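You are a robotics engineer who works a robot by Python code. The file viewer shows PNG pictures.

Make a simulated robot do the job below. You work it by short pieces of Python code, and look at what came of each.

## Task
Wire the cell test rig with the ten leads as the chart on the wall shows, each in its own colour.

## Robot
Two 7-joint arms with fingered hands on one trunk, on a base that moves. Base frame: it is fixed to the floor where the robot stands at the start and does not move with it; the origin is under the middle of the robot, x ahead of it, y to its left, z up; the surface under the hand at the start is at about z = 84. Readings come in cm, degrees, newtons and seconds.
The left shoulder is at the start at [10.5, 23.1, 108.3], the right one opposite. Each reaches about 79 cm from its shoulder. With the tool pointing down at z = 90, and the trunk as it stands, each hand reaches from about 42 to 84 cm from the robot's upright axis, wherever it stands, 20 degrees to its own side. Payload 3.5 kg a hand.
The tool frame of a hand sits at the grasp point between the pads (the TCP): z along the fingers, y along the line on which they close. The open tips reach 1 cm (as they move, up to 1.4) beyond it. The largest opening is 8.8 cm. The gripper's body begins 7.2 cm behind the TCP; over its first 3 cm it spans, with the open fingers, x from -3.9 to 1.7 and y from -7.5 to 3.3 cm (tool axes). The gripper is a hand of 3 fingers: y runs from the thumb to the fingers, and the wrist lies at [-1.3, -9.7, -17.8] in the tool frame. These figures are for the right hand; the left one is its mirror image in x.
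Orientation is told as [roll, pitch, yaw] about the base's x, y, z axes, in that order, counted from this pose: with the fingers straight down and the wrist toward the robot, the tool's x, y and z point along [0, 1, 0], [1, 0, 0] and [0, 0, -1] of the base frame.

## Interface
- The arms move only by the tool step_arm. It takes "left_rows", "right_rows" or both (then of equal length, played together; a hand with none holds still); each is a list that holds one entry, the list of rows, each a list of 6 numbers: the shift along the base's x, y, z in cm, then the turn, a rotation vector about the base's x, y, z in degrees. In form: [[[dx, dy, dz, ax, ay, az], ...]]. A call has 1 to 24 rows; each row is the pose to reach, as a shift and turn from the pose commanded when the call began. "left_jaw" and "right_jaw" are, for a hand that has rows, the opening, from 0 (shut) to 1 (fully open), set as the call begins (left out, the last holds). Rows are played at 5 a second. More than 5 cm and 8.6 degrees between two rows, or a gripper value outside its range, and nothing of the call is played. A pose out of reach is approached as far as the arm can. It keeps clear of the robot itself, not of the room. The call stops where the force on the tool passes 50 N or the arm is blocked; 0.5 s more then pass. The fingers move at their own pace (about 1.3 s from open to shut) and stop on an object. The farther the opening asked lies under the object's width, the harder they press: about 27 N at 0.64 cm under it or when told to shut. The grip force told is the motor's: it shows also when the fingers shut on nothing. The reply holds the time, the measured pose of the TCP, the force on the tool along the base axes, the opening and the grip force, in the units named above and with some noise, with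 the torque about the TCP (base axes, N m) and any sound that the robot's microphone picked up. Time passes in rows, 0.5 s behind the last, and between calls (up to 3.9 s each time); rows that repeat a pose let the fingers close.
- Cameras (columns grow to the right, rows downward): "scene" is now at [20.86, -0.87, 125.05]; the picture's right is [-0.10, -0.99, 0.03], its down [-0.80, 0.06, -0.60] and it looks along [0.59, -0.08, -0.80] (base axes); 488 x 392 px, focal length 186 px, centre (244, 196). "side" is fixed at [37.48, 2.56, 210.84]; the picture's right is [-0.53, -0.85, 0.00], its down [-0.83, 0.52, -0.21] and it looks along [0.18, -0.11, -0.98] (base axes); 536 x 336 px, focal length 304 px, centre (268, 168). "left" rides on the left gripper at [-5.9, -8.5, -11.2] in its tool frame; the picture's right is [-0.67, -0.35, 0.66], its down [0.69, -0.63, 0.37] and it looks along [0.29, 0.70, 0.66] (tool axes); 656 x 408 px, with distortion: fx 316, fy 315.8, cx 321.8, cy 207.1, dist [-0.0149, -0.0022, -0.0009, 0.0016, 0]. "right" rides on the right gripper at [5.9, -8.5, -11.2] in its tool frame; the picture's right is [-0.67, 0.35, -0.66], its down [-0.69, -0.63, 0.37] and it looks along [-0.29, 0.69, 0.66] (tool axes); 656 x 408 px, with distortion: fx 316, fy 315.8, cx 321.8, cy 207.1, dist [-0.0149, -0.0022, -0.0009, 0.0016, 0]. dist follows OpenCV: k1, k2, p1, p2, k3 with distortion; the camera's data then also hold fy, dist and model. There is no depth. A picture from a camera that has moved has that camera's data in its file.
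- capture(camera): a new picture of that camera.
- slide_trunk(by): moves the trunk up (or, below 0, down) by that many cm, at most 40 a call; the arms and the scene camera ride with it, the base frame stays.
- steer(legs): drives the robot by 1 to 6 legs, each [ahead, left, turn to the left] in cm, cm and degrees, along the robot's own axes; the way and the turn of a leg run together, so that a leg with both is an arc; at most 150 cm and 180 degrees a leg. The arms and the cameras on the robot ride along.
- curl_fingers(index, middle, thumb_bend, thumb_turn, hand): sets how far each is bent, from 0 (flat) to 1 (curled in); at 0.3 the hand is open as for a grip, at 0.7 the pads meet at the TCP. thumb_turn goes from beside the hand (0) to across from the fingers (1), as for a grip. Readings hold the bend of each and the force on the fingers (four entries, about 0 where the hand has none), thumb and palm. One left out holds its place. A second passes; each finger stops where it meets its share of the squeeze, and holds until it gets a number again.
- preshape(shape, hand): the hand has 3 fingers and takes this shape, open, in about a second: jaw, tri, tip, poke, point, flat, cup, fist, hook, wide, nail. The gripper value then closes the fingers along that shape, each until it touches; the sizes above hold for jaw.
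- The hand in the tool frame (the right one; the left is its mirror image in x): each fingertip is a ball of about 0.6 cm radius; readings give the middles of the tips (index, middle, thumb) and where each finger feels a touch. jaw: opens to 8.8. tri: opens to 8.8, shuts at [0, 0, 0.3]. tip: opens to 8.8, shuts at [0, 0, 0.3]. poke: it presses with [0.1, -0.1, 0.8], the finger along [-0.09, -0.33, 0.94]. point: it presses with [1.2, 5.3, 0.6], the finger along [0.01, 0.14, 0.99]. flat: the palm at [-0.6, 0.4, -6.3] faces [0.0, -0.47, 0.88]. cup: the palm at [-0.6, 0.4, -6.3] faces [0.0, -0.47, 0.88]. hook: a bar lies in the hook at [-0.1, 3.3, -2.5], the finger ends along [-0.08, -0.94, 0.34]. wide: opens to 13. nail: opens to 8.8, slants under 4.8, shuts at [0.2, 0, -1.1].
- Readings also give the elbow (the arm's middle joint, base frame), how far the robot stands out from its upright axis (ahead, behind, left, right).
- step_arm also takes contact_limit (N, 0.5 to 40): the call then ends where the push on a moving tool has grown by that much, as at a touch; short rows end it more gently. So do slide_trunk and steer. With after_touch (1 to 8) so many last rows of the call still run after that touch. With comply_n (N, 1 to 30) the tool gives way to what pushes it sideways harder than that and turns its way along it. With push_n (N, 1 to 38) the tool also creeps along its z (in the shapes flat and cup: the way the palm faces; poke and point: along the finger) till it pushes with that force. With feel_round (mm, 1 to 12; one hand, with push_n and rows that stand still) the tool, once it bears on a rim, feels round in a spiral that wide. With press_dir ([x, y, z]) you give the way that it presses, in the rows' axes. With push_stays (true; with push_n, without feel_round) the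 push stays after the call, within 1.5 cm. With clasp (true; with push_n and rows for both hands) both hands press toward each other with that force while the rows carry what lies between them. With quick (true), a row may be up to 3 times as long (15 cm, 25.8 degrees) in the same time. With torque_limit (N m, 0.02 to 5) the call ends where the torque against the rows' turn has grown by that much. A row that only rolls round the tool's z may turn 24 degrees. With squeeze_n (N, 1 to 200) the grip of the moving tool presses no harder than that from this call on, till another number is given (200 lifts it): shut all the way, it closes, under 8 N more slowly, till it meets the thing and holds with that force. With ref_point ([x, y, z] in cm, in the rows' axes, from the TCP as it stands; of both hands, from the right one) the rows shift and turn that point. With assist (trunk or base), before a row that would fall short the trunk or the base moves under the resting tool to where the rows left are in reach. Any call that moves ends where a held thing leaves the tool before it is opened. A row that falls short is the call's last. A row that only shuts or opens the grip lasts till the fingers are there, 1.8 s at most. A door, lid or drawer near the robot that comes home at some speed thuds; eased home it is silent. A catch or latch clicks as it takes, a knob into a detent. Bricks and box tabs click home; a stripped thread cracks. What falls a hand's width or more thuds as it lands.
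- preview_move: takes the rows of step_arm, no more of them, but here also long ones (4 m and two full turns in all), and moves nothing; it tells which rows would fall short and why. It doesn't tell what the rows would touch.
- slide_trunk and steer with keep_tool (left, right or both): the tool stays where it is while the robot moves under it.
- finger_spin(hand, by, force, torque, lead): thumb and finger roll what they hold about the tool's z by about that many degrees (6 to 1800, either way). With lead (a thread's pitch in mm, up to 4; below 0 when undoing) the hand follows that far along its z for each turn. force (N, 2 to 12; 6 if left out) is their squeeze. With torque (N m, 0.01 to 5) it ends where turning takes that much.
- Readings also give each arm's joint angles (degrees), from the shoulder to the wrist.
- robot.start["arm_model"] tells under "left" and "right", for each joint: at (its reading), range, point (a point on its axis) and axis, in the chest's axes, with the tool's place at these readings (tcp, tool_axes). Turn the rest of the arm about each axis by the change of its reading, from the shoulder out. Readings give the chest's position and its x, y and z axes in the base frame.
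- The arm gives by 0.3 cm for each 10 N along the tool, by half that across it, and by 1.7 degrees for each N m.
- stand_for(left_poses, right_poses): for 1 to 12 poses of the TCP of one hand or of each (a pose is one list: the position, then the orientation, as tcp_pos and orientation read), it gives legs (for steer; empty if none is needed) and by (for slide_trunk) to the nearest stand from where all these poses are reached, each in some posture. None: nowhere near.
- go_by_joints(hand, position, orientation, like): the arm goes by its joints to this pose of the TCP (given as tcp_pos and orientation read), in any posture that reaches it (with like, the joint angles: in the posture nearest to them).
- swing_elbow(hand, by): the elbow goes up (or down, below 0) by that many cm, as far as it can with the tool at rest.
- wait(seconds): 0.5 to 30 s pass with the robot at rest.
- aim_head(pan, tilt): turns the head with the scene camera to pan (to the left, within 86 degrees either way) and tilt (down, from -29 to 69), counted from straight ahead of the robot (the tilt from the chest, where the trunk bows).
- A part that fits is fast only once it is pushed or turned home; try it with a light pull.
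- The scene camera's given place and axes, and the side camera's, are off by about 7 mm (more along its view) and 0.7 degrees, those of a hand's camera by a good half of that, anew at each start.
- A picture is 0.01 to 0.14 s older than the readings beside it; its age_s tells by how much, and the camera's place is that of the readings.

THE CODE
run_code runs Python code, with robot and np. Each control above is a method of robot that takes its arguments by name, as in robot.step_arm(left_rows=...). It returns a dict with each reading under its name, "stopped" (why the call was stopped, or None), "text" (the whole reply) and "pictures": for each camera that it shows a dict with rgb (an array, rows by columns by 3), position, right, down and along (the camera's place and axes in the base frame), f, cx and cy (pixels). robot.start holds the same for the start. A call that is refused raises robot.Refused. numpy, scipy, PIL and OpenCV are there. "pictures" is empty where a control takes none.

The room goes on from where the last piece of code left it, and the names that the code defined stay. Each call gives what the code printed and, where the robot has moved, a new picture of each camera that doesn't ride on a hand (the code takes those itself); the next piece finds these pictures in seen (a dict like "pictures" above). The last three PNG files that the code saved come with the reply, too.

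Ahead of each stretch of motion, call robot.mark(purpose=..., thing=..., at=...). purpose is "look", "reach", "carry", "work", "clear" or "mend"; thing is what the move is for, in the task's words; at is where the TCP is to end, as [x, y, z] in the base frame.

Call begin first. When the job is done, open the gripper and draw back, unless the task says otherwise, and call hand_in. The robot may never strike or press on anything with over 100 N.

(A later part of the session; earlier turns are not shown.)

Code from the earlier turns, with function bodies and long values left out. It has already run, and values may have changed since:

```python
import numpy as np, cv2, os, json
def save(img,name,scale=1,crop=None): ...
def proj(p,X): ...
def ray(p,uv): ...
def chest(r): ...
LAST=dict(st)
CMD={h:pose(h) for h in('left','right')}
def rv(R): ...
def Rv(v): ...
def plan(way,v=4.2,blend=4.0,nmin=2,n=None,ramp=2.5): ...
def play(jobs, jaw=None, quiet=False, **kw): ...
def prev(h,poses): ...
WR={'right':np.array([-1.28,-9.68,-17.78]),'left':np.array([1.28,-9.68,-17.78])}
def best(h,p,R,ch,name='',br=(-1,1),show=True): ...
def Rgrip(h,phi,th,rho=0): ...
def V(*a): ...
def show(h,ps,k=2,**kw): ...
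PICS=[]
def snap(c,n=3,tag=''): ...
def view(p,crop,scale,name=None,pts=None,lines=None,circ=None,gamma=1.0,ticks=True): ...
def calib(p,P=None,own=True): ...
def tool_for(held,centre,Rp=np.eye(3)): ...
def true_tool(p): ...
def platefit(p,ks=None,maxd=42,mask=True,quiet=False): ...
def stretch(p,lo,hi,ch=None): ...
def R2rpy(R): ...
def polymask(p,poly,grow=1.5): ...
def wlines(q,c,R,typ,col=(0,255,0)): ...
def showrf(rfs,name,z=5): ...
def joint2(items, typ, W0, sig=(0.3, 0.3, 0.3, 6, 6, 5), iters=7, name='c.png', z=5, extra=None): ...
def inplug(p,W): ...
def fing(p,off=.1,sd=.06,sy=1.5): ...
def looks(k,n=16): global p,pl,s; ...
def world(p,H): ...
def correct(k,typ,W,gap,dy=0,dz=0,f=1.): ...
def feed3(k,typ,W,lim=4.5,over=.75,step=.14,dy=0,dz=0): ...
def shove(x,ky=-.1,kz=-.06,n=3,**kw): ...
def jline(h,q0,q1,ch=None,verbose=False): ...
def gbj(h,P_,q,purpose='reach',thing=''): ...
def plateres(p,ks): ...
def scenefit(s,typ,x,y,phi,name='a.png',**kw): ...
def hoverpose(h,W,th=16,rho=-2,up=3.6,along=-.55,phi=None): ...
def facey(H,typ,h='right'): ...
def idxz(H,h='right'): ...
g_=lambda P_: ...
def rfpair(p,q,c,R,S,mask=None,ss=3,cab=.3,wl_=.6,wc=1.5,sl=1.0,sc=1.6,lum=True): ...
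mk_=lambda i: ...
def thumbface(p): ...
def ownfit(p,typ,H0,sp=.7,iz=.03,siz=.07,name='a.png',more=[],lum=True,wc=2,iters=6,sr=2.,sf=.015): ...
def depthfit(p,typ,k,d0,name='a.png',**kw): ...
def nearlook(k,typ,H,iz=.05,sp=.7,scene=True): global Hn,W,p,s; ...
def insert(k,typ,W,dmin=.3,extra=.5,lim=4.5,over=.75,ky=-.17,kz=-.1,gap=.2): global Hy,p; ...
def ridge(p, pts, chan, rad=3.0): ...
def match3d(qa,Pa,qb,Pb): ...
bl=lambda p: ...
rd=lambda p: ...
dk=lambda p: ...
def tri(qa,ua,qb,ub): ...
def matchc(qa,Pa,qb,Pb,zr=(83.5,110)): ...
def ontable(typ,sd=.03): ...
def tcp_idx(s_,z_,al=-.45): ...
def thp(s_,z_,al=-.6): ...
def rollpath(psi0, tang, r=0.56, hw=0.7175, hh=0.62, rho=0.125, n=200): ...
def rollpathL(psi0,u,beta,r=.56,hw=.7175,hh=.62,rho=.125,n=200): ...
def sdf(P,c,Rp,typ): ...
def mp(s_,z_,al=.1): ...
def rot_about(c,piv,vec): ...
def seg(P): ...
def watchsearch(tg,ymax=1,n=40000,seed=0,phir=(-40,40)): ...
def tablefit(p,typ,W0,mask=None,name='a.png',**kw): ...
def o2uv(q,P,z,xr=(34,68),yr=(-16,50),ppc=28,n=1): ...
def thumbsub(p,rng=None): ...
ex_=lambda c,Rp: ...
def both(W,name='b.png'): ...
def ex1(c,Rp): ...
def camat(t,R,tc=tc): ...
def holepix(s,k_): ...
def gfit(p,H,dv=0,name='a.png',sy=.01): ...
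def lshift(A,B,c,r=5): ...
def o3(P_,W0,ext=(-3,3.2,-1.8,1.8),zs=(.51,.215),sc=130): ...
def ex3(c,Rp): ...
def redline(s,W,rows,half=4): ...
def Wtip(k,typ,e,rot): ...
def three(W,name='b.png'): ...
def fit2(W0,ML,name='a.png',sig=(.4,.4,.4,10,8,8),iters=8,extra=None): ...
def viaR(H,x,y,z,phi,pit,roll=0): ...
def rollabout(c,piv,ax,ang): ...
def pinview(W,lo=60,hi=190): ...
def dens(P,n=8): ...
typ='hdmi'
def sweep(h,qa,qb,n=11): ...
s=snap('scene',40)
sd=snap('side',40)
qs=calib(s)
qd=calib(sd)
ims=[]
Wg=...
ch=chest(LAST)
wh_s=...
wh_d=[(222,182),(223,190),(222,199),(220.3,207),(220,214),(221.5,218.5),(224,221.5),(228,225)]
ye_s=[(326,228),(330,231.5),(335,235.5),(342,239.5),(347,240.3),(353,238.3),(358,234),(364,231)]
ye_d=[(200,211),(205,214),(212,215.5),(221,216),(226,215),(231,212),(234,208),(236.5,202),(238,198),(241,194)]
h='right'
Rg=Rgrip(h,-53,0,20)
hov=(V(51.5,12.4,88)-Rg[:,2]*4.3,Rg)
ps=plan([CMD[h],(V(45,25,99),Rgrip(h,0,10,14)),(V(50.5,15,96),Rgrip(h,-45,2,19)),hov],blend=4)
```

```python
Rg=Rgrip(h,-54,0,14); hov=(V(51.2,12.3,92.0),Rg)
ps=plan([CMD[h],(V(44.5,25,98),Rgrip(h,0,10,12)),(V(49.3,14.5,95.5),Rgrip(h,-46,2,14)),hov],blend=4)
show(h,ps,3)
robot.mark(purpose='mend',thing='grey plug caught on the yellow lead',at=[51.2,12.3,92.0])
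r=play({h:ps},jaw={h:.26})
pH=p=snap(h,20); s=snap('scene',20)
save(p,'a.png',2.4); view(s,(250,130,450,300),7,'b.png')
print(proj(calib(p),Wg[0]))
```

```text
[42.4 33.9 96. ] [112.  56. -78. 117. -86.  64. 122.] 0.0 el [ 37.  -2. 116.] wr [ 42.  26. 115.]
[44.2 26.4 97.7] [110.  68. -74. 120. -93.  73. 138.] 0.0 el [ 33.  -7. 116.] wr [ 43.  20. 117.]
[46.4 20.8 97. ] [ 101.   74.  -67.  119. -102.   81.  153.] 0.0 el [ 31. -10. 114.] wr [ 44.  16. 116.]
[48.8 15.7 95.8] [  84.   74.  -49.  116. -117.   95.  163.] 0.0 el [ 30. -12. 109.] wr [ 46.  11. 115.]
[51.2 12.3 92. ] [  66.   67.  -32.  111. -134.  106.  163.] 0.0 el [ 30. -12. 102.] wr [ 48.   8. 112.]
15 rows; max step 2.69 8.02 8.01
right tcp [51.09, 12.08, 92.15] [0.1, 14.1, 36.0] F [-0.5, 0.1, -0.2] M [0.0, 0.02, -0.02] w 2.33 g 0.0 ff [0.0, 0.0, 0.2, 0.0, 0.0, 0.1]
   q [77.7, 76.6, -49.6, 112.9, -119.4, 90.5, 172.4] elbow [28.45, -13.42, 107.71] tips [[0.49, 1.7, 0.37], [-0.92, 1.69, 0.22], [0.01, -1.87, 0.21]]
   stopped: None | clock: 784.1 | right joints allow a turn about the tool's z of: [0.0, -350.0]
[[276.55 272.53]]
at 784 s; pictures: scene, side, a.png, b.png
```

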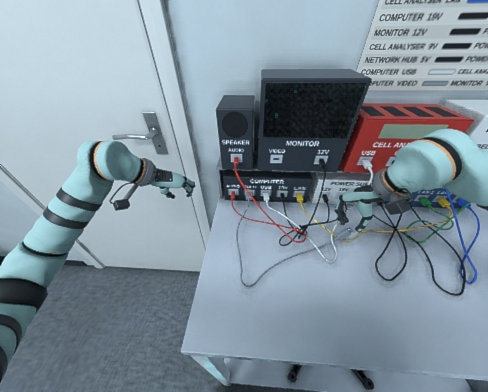

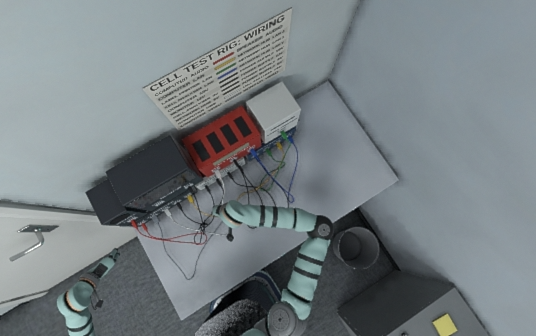

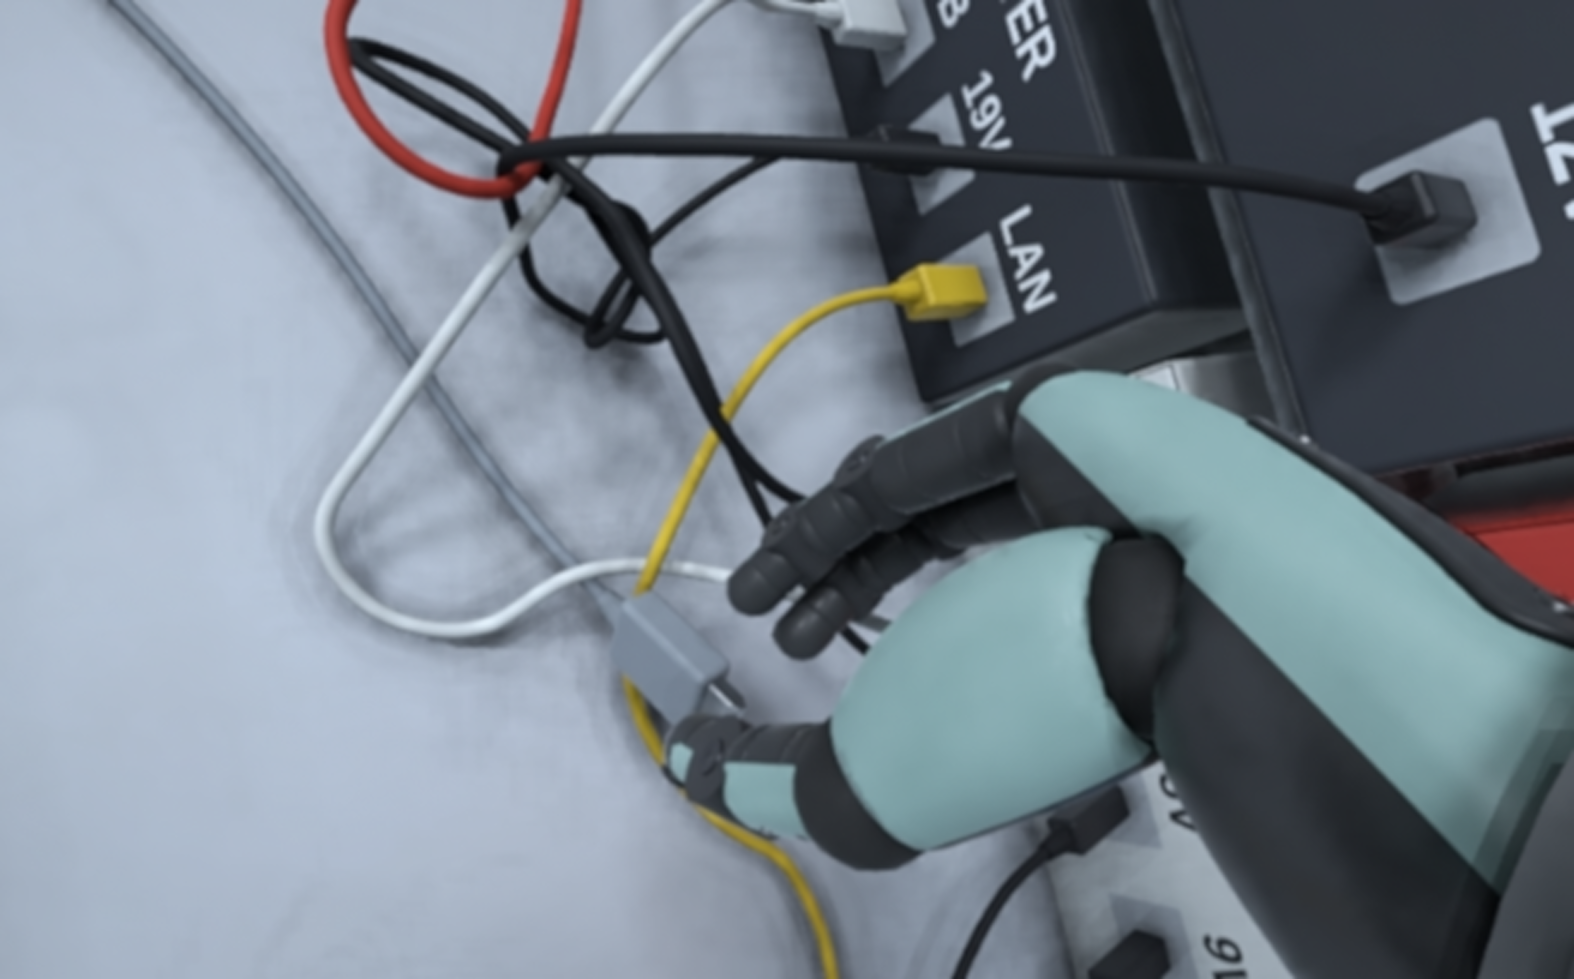

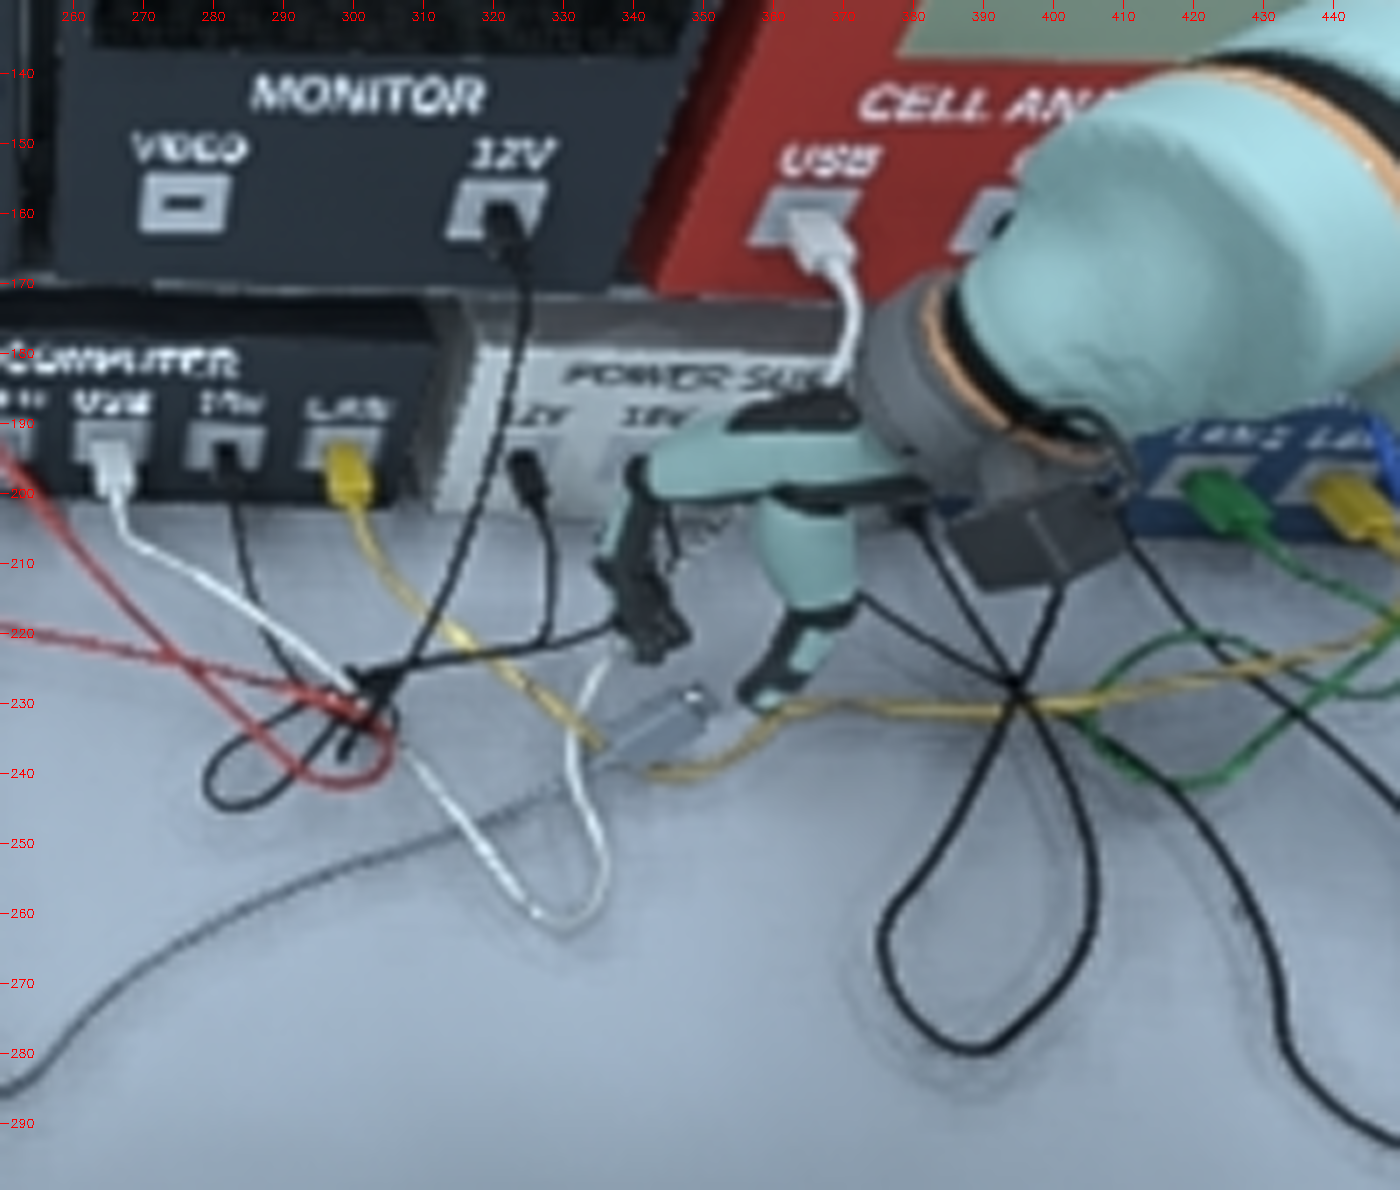

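```python
try: platefit(p,quiet=True)
except Exception as e: print('nofit',e)
try: platefit(s,maxd=90,mask=False,quiet=True)
except Exception as e: print('nofit',e)
q=calib(p); qs=calib(s)
W0=(V(51.5,12.35,87.7),Rv([0,0,-63])@Rv([0,-22,0])@Rv([68,0,0]))
mth=polymask(p,[(275,312),(282,299),(297,296),(312,299),(345,300),(345,345),(290,335)],1.5)
W=joint2([(p,mth,dict(sl=1.0,wl_=.4,wc=2)),(s,np.zeros(s['rgb'].shape[:2],bool),dict(sl=1.0,wl_=.4,wc=2))],typ,W0,sig=(.5,.5,.5,10,10,10),name='a.png',iters=8)
print(W[0],R2rpy(W[1]))
wr_=[(135,222),(150,245),(175,261),(200,262),(220,250),(238,238),(262,235),(285,238),(302,242)]
ws_=[(330,262),(334.5,260),(336,254),(334.5,247.5),(331.8,241),(331.3,236),(333,229),(336,223.5)]
print('white',matchc(q,np.array(wr_),qs,dens(ws_)))
yr_=[(300,177),(285,207),(272,240),(262,285),(273,313),(300,342)]
ys_=[(310,215),(318,222.5),(326,228.5),(330,231.5),(335,235.5),(342,239.7),(347,240.3),(353,238.3),(358,234),(364,231)]
print('yellow',matchc(q,np.array(yr_),qs,dens(ys_)))
save(np.hstack([view(stretch(p,30,200),(235,225,335,325),8,lines=wlines(q,*W,typ)),view(stretch(s,40,170),(328,216,360,248),25,lines=wlines(qs,*W,typ))]),'b.png')
```

```text
change [-0.    0.29  0.34  2.48 -9.4   8.77] +- [0.01 0.03 0.02 0.31 0.37 0.41] tip sd [0.04 0.03] rms [7.3, 10.6]
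[51.24 12.39 88.07] [ 73.65 -33.38 -69.76]
white [[[44.9, 16.4, 89.2]], [[45.6, 15.5, 86.6]], [[46.9, 14.4, 84.5]], [[48.3, 14.0, 84.4]], [[49.3, 14.4, 85.4]], [[50.3, 14.9, 86.1]], [[51.7, 14.7, 86.5]], [[52.9, 14.2, 86.9]], [[53.9, 13.7, 87.3]]]
yellow [[[54.4, 17.7, 88.1]], [[53.1, 16.0, 87.6]], [[52.2, 14.2, 86.7]], [[51.4, 11.6, 85.3]], [[51.9, 9.6, 84.7]], [[52.2, 8.0, 87.1]]]
at 784 s; pictures: a.png, b.png
```

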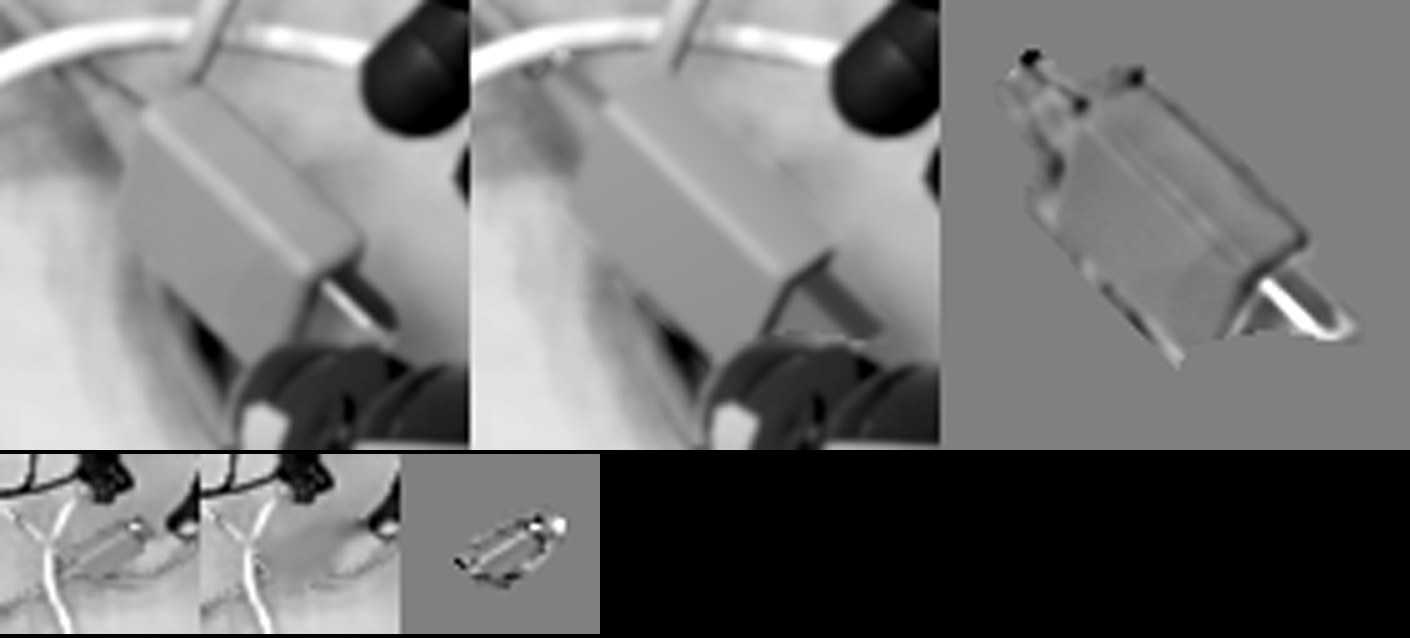

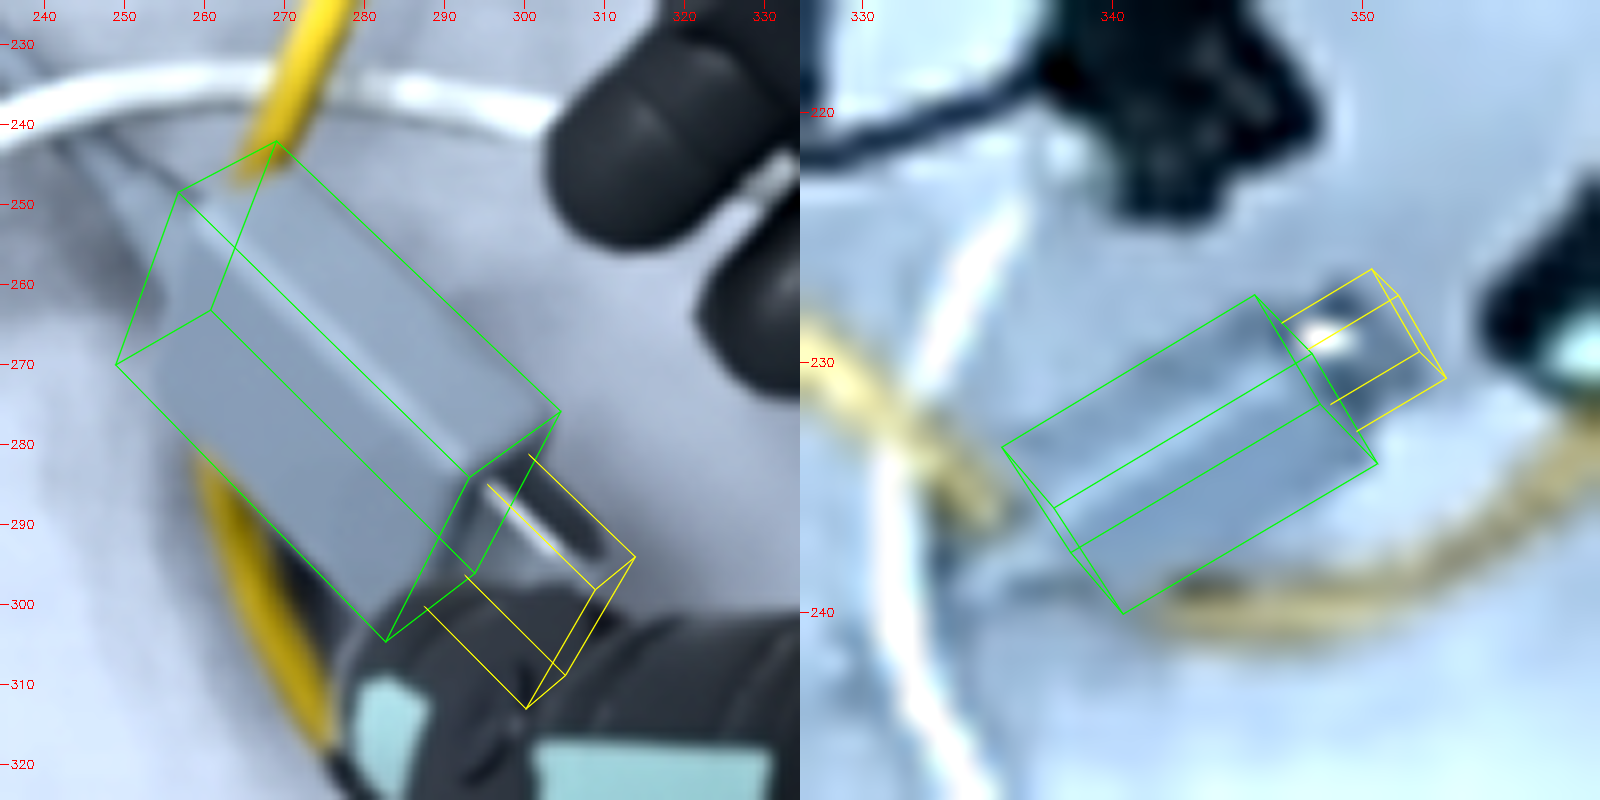

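```python
W=(V(51.33,12.4,87.92),Rv([0,0,-69])@Rv([0,-30,0])@Rv([72,0,0]))
off=CMD[h][0]-true_tool(pH)[0]; print('off',off, 'R err',rv(true_tool(pH)[1]@CMD[h][1].T))
Rg=Rgrip(h,-56,6,15)
g=W[0]+W[1]@V(.05,.12,.15)-Rg@V(-.1,-.08,.3)+off
ps=plan([CMD[h],(g-Rg[:,2]*2.2,Rg),(g,Rg)],blend=1.2,v=1.6,ramp=2)
show(h,ps,2); prev(h,ps)
tp=np.array(LAST['right_fingertips']); print('tips in plug',(((g-off)+tp@Rg.T-W[0])@W[1]).round(2))
# plug in hand after the pinch: broad faces normal to the tool's y
a=W[1][:,0]; zt_=-Rg[:,1]; a2=a-(a@zt_)*zt_; a2/=np.linalg.norm(a2); Rp=np.array([a2,np.cross(zt_,a2),zt_]).T; print(R2rpy(Rp))
Hb=(Rg.T@(W[0]-(g-off)),Rg.T@Rp)
for P_,phi,pit,roll in [((39.5,12.5,86.3),-45,-8,35),((39.5,12.5,86.3),-30,-8,35),((40,12.5,86.3),-55,-8,35),((40,12.5,86.3),-45,-15,40)]:
    t_,R_=tool_for(Hb,V(*P_),Rv([0,0,phi])@Rv([0,pit,0])@Rv([roll,0,0])); best('right',t_,R_,ch,'lay %d %d %d'%(phi,pit,roll),br=(1,)); print('   wr',(t_+R_@WR['right']).round(1),'cam',(t_+R_@V(5.9,-8.5,-11.2)).round(1),'knuckle z',[(t_+R_@V(*x))[2].round(1) for x in((-1.6,1.8,.3),(1.2,1.8,.3),(-2,3.8,-3),(1.7,3.8,-3),(-2.4,4,-7))])
```

```text
off [ 0.15  0.17 -0.1 ] R err [0.   0.2  0.03]
[51.4 12.7 91.3] [  67.   66.  -35.  112. -137.  107.  165.] 0.0 el [ 30. -12. 102.] wr [ 48.  10. 111.]
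[51.6 13.  89.4] [  66.   63.  -36.  113. -144.  108.  165.] 0.0 el [ 31. -11. 101.] wr [ 47.  11. 109.]
[51.4 12.8 88.2] [  63.   63.  -35.  114. -145.  108.  165.] 0.0 el [ 30. -11. 100.] wr [ 47.  11. 108.]
6 rows; max step 1.25 2.29 2.29
every row is in reach
right fingertips at the last pose, as now bent (base frame): [[52.3, 13.9, 87.5], [53.2, 12.7, 87.6], [49.8, 11.6, 88.6]]
tips in plug [[-1.06  0.55 -1.3 ]
 [ 0.24  0.27 -1.79]
 [ 0.55 -0.09  1.86]]
[ 73.24 -26.14 -48.44]
lay -45 -8 35 r | m15 [69, 58, -46, 109, -148, 149, 155] el[33, -9, 100] J7 155..171
   wr [ 48.8  14.5 104.7] cam [ 41.1  19.  100.4] knuckle z [np.float64(84.9), np.float64(85.1), np.float64(85.1), np.float64(85.4), np.float64(87.2)]
lay -30 -8 35 r | m20 [78, 61, -58, 111, -137, 138, 152] el[34, -8, 103] J7 134..169
   wr [ 47.9  16.9 104.7] cam [ 39.4  19.2 100.4] knuckle z [np.float64(84.9), np.float64(85.1), np.float64(85.1), np.float64(85.4), np.float64(87.2)]
lay -55 -8 35 r | m9 [64, 57, -39, 108, -154, 155, 158] el[32, -9, 98] J7 157..166
   wr [ 49.5  12.9 104.7] cam [ 42.8  18.6 100.4] knuckle z [np.float64(84.9), np.float64(85.1), np.float64(85.1), np.float64(85.4), np.float64(87.2)]
lay -45 -15 40 r | m11 [69, 60, -45, 115, -150, 145, 161] el[32, -9, 100] J7 -171..167
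   wr [ 46.5  15.2 105.8] cam [ 39.5  19.4 100.4] knuckle z [np.float64(85.1), np.float64(85.1), np.float64(85.9), np.float64(85.8), np.float64(88.4)]
at 784 s; pictures: scene, side
```

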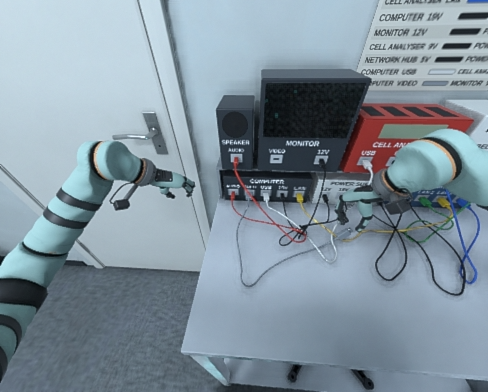

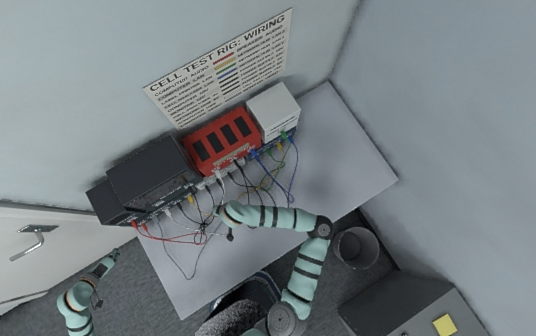

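```python
g=W[0]+W[1]@V(.22,0.02,.12)-Rg@V(-.1,-.08,.3)+off
ps=plan([CMD[h],(g-Rg[:,2]*2.2,Rg),(g,Rg)],blend=1.2,v=1.6,ramp=2)
robot.mark(purpose='mend',thing='grey plug caught on the yellow lead',at=[round(float(x),1) for x in g])
r=play({h:ps})
p=snap(h,10); s=snap('scene',15)
try: platefit(p,quiet=True)
except Exception as e: print('nofit',e)
q=calib(p); qs=calib(s)
save(np.hstack([view(stretch(p,10,200),(235,205,365,335),6,lines=wlines(q,*W,typ)),view(stretch(s,30,170),(322,212,374,264),15,lines=wlines(qs,*W,typ))]),'b.png')
```

```text
right tcp [51.35, 12.44, 88.4] [-6.0, 15.2, 33.9] F [0.6, -0.4, 0.3] M [-0.02, 0.04, -0.03] w 2.33 g 0.0 ff [0.1, 0.0, 0.0, 0.0, 0.0, 0.1]
   q [70.7, 70.4, -45.9, 115.1, -135.1, 96.6, 173.2] elbow [29.68, -12.69, 104.22] tips [[0.49, 1.7, 0.37], [-0.92, 1.69, 0.22], [0.01, -1.87, 0.21]]
   stopped: None | clock: 785.7 | right joints allow a turn about the tool's z of: [10.0, -360.0]
at 786 s; pictures: scene, side, b.png
```

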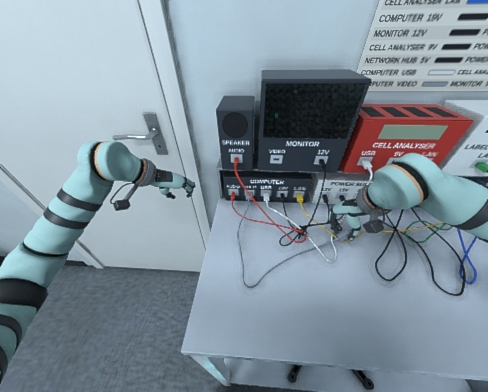

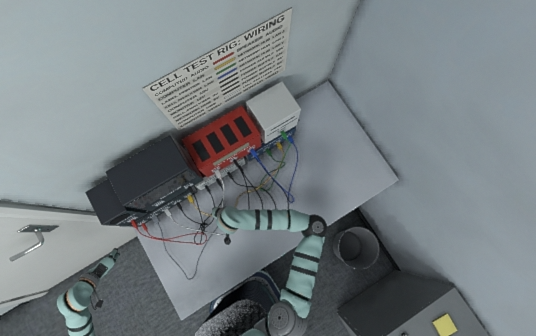

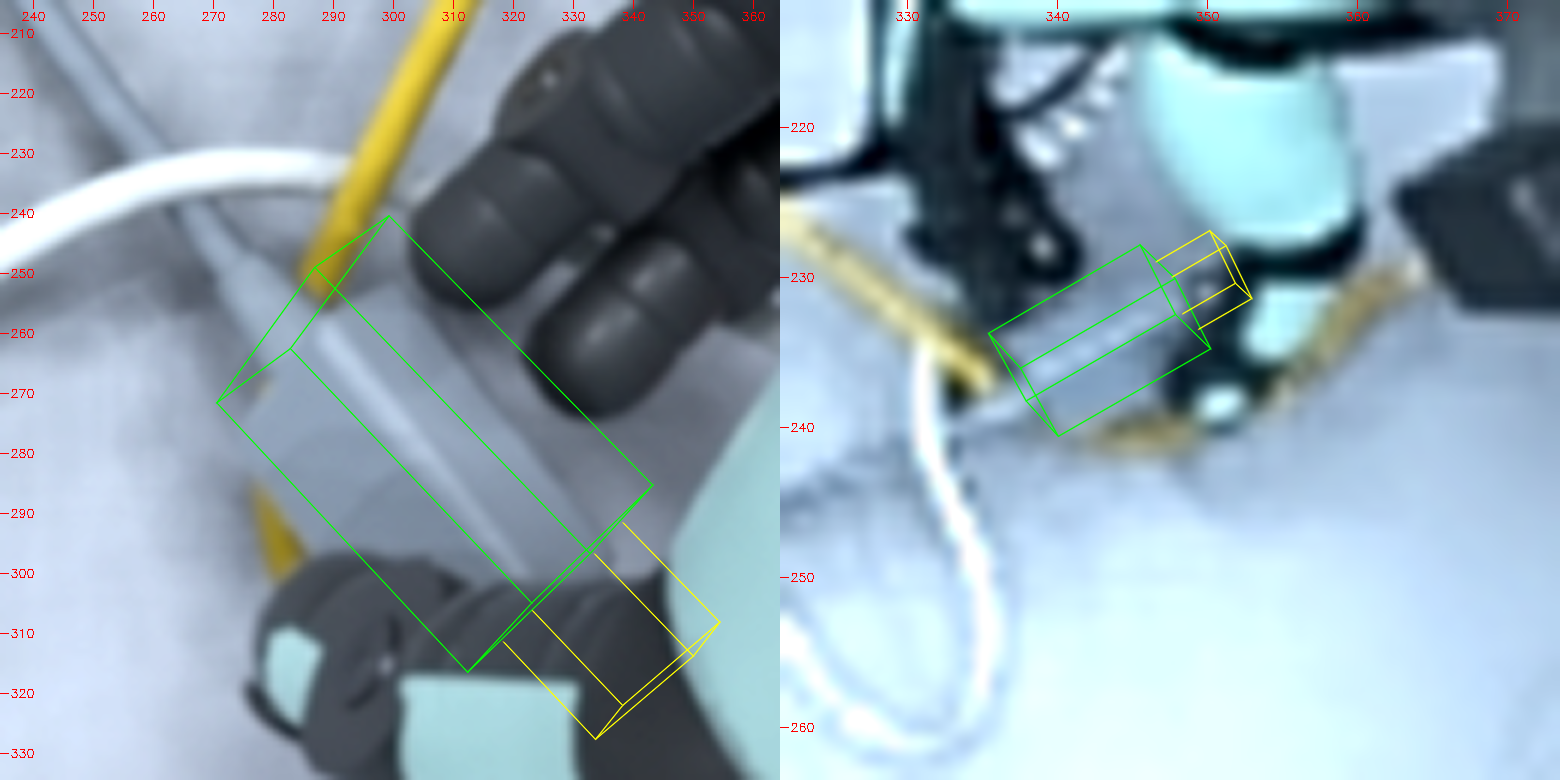

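```python
mth=polymask(p,[(275,312),(282,299),(297,296),(312,299),(345,300),(345,285),(370,250),(400,345),(290,335)],1.5)|polymask(p,[(302,246),(310,233),(340,210),(375,240),(345,268),(335,275),(323,268),(322,257),(310,257)],1.5)
ms=polymask(s,[(347,236),(351,229),(360,226),(360,240),(349,241)],.8)|polymask(s,[(330,215),(337,215),(342,229),(337,233),(335,235),(330,229)],.8)
try: platefit(s,maxd=90,mask=False,quiet=True)
except Exception as e: print('nofit',e)
qs=calib(s)
W1=joint2([(p,mth,dict(sl=1.0,wl_=.4,wc=2)),(s,ms,dict(sl=1.0,wl_=.4,wc=2))],typ,(W[0]+V(0,-.25,-.3),Rv([0,0,-4])@W[1]),sig=(.4,.4,.4,8,8,8),name='a.png',iters=8)
print(W1[0],R2rpy(W1[1]))
t_,R_=true_tool(p); print('tips in plug',((t_+tp@R_.T-W1[0])@W1[1]).round(2))
save(np.hstack([view(stretch(p,10,200),(235,205,365,335),6,lines=wlines(q,*W1,typ)),view(stretch(s,30,170),(322,212,374,264),15,lines=wlines(qs,*W1,typ))]),'b.png')
```

```text
change [  0.03  -0.61  -0.51 -11.72   1.5   -3.32] +- [0.01 0.04 0.03 0.77 0.99 0.84] tip sd [0.06 0.06] rms [5.9, 10.2]
[51.72 11.86 87.  ] [ 60.26 -26.36 -72.97]
tips in plug [[-1.17  1.57 -0.45]
 [ 0.13  1.53 -1.02]
 [ 0.62  0.37  2.44]]
at 786 s; pictures: a.png, b.png
```

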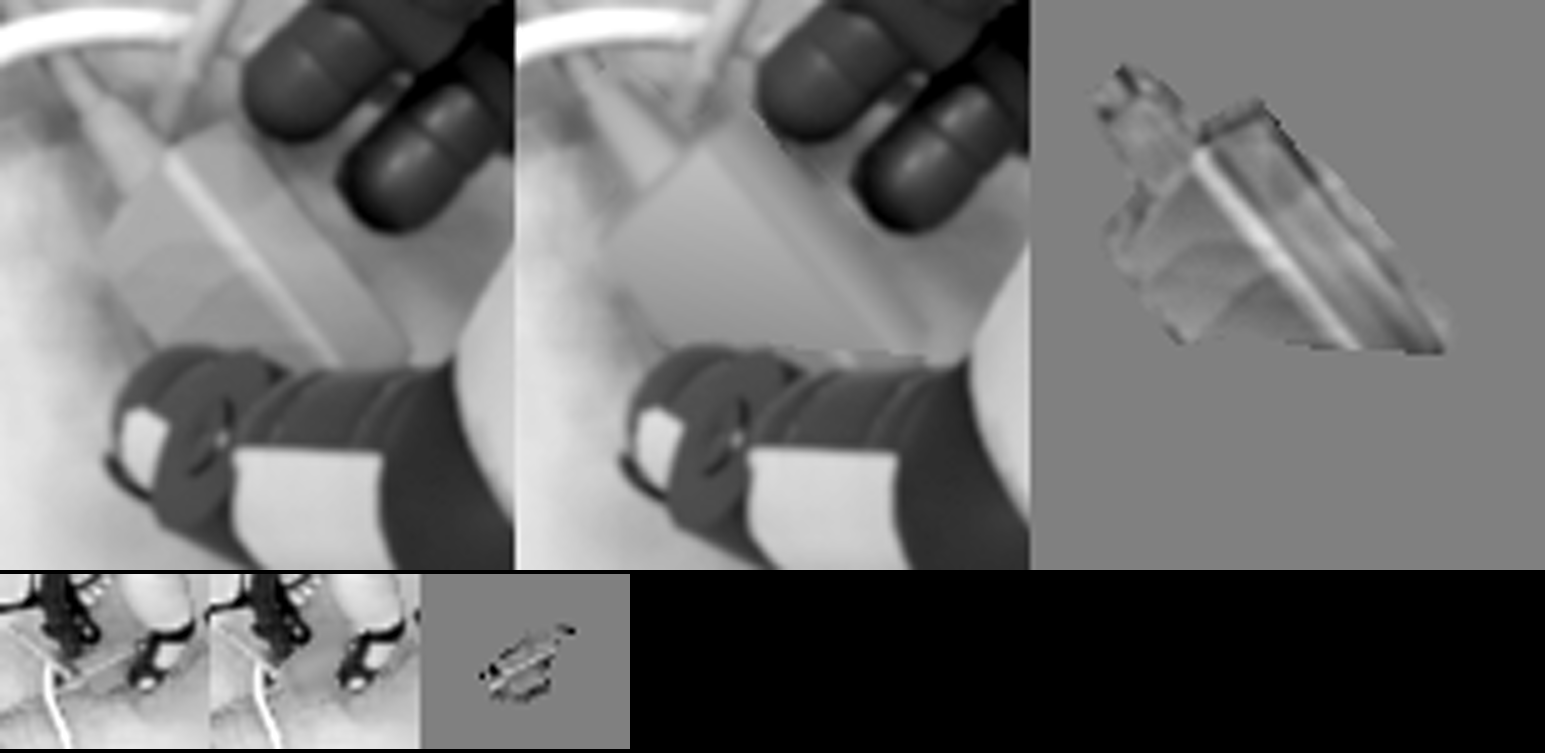

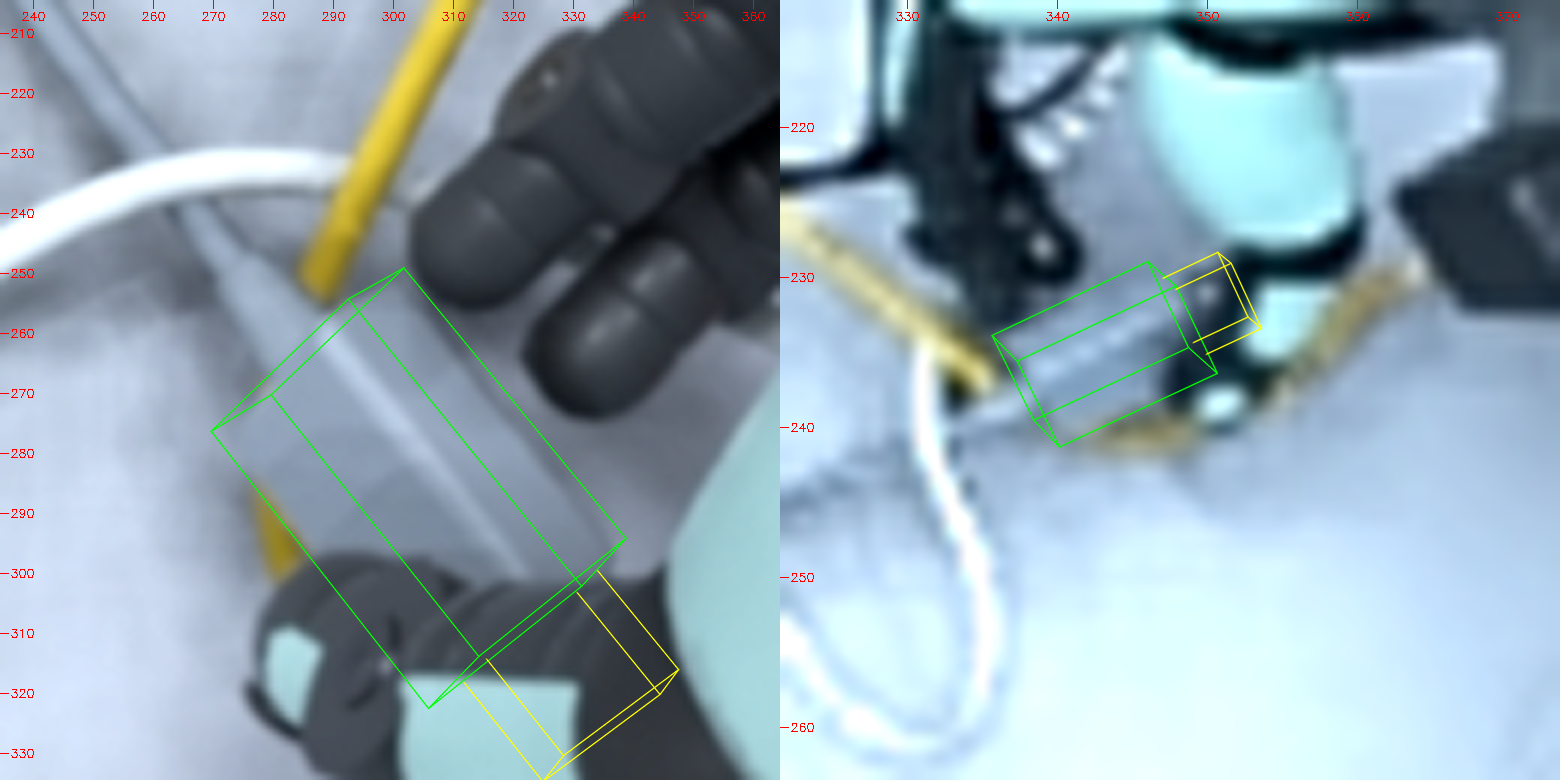

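```python
p=snap(h,25); s=snap('scene',40)
platefit(p,quiet=True); platefit(s,maxd=90,mask=False,quiet=True); q=calib(p); qs=calib(s); t_,R_=true_tool(p)
print('tips',(t_+tp@R_.T).round(2))
print('tips px scene',proj(qs,t_+tp@R_.T).round(1),'hand',proj(q,t_+tp@R_.T).round(1))
print('edge',matchc(q,np.array([(288,258.5),(305,279),(322,299.5)]),qs,dens([(333,239.3),(338,236.3),(346.5,231.3),(351,228.6)])))
print('relief',matchc(q,np.array([(272,248),(280,258)]),qs,dens([(325,243),(332,240.3),(338,237.6),(344,234.5)])))
save(np.hstack([view(stretch(p,10,200),(255,215,355,325),7,pts=proj(q,t_+tp@R_.T)),view(stretch(s,50,170),(326,222,358,248),30,pts=proj(qs,t_+tp@R_.T))[:770]]),'b.png')
```

```text
tips [[52.39 13.69 87.5 ]
 [53.22 12.58 87.8 ]
 [49.84 11.42 88.64]]
tips px scene [[335.7 231.5]
 [339.4 228.5]
 [349.7 237.5]] hand [[313.  245.8]
 [333.7 263.3]
 [291.8 313.1]]
edge [[[51.7, 13.2, 86.1]], [[53.5, 11.4, 84.4]], []]
relief [[], []]
at 786 s; pictures: b.png
```

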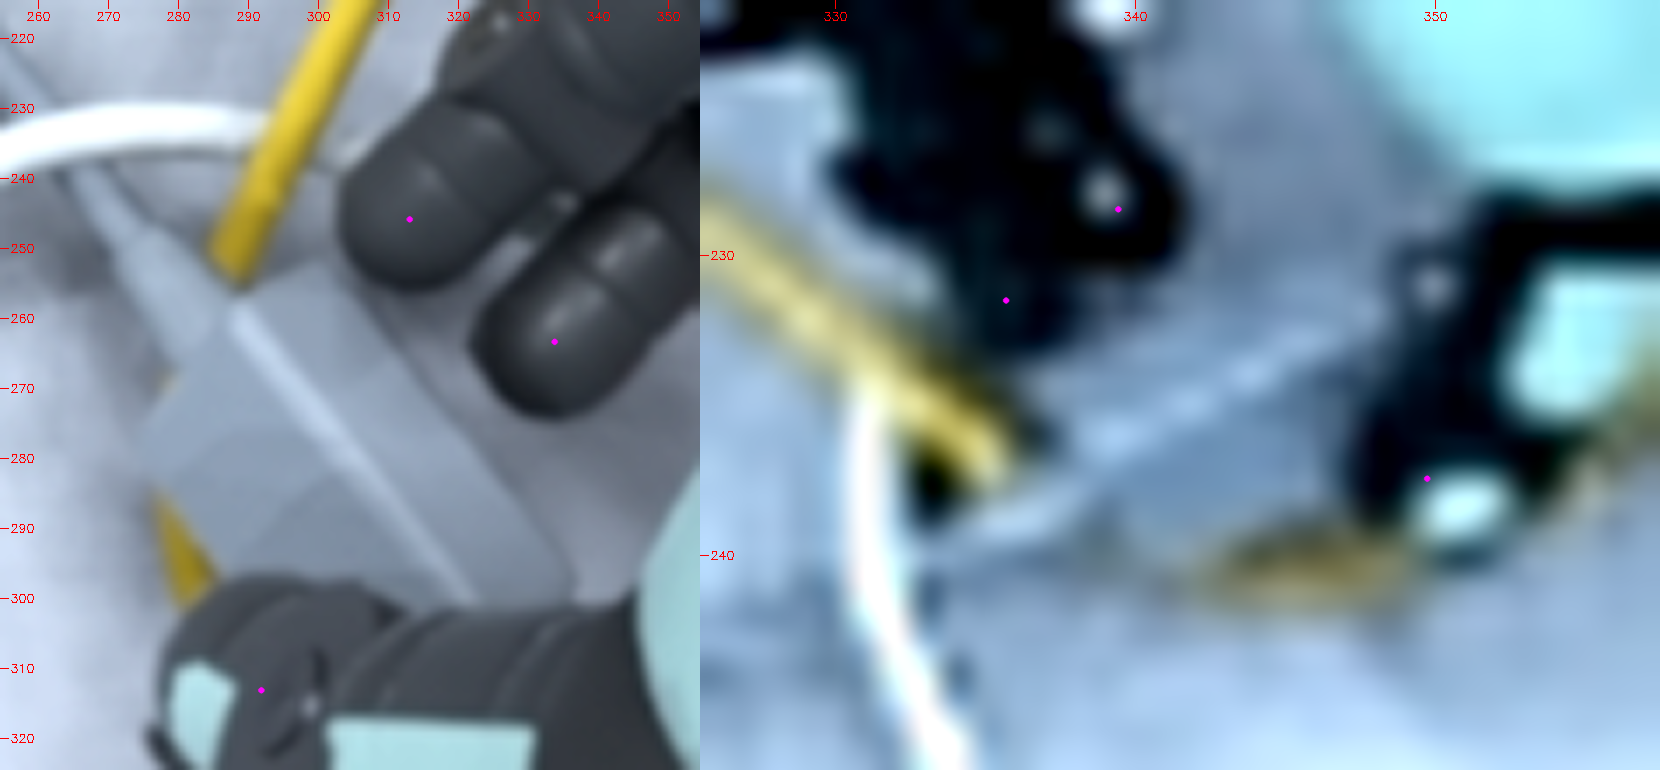

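```python
c=CMD[h]; g2=(c[0]+V(.25,-.35,-.55),c[1])
r=play({h:plan([c,g2],nmin=2,v=1,ramp=1)},quiet=True)
p=snap(h,15); s=snap('scene',25)
platefit(p,quiet=True); platefit(s,maxd=90,mask=False,quiet=True); q=calib(p); qs=calib(s); t_,R_=true_tool(p)
print('tips',(t_+tp@R_.T).round(2))
save(np.hstack([view(stretch(p,10,200),(255,215,355,325),7,pts=proj(q,t_+tp@R_.T)),view(stretch(s,50,170),(326,222,358,248),30,pts=proj(qs,t_+tp@R_.T))[:770]]),'b.png')
```

```text
tips [[52.62 13.32 86.99]
 [53.45 12.21 87.28]
 [50.07 11.05 88.13]]
at 787 s; pictures: scene, side, b.png
```

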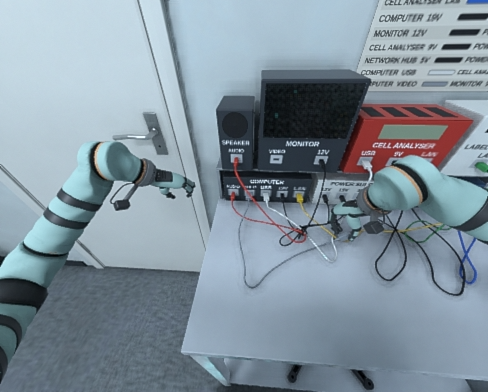

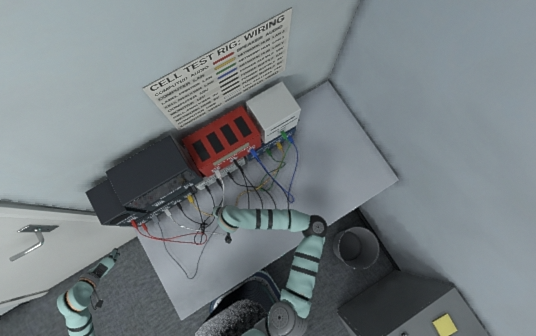

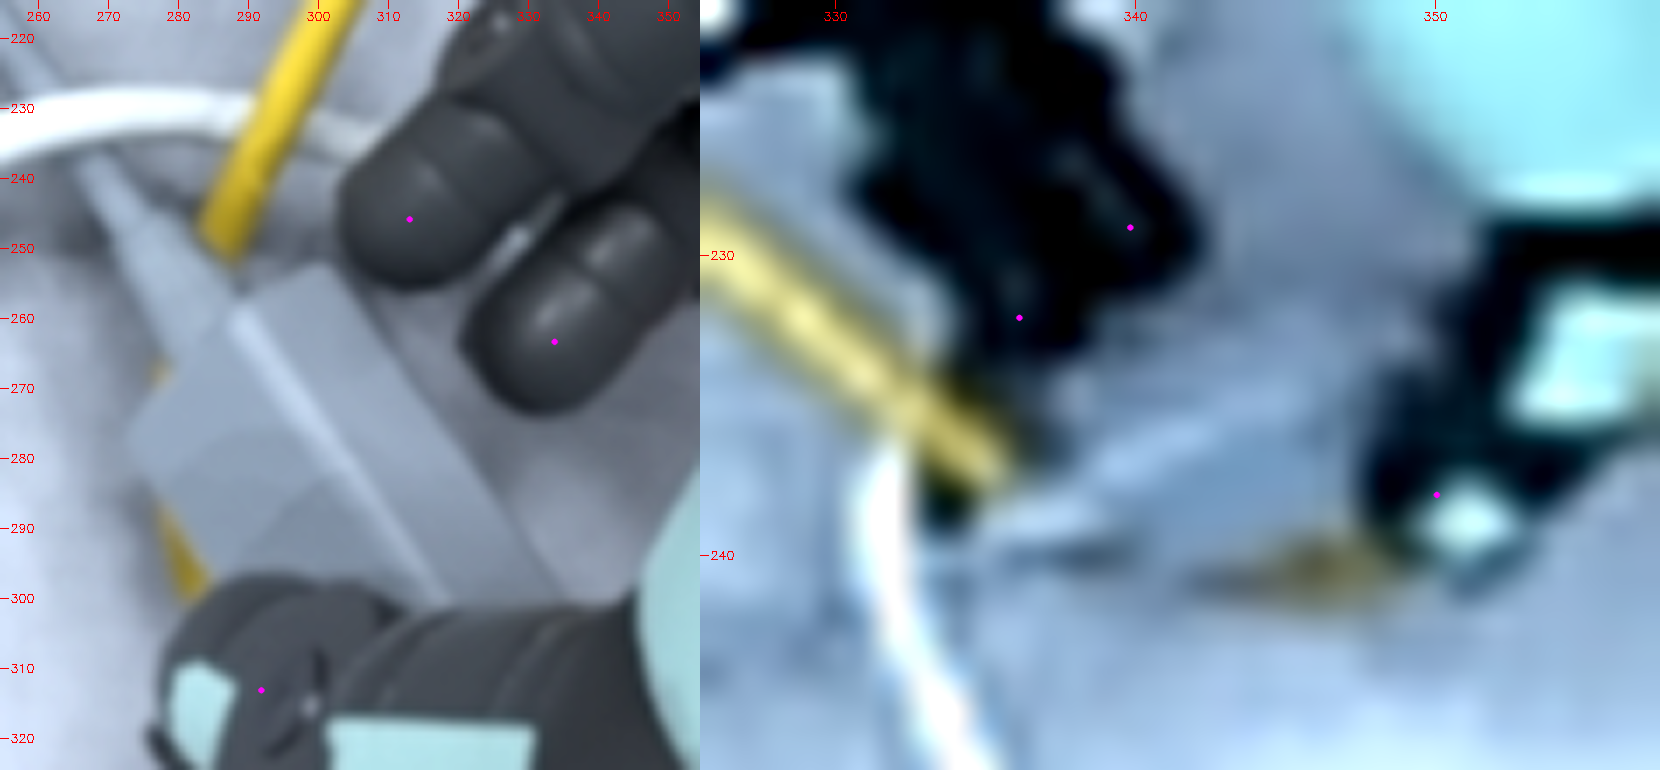

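```python
c=CMD[h]; r=play({h:[c]*3},jaw={h:0},squeeze_n=14)
p=snap(h,15); s=snap('scene',25)
platefit(p,quiet=True); platefit(s,maxd=90,mask=False,quiet=True); q=calib(p); qs=calib(s); t_,R_=true_tool(p); tp=np.array(LAST['right_fingertips'])
print('tips',(t_+tp@R_.T).round(2), LAST.get('right_touch'))
save(np.hstack([view(stretch(p,10,200),(255,215,355,325),7,pts=proj(q,t_+tp@R_.T)),view(stretch(s,30,170),(326,222,358,248),30,pts=proj(qs,t_+tp@R_.T))[:770]]),'b.png')
```

```text
right tcp [51.64, 12.06, 87.89] [-6.0, 15.2, 33.9] F [0.7, 0.4, -0.8] M [0.03, -0.01, -0.03] w 0.0 g 14.2 ff [0.1, 3.6, 0.0, 0.1, 7.1, 0.0]
   q [69.9, 70.5, -45.9, 114.5, -135.1, 95.7, 172.7] elbow [29.53, -12.36, 104.04] tips [[0.5, 0.22, 0.35], [-1.06, 0.44, 0.38], [0.01, -0.5, 0.28]]
   stopped: None | clock: 788.0 | right joints allow a turn about the tool's z of: [10.0, -360.0]
tips [[51.44 12.56 87.41]
 [52.51 11.4  87.48]
 [51.15 11.79 87.72]] [None, [-0.63, 0.45, 0.95], [-0.09, -0.45, 0.6]]
at 788 s; pictures: scene, side, b.png
```

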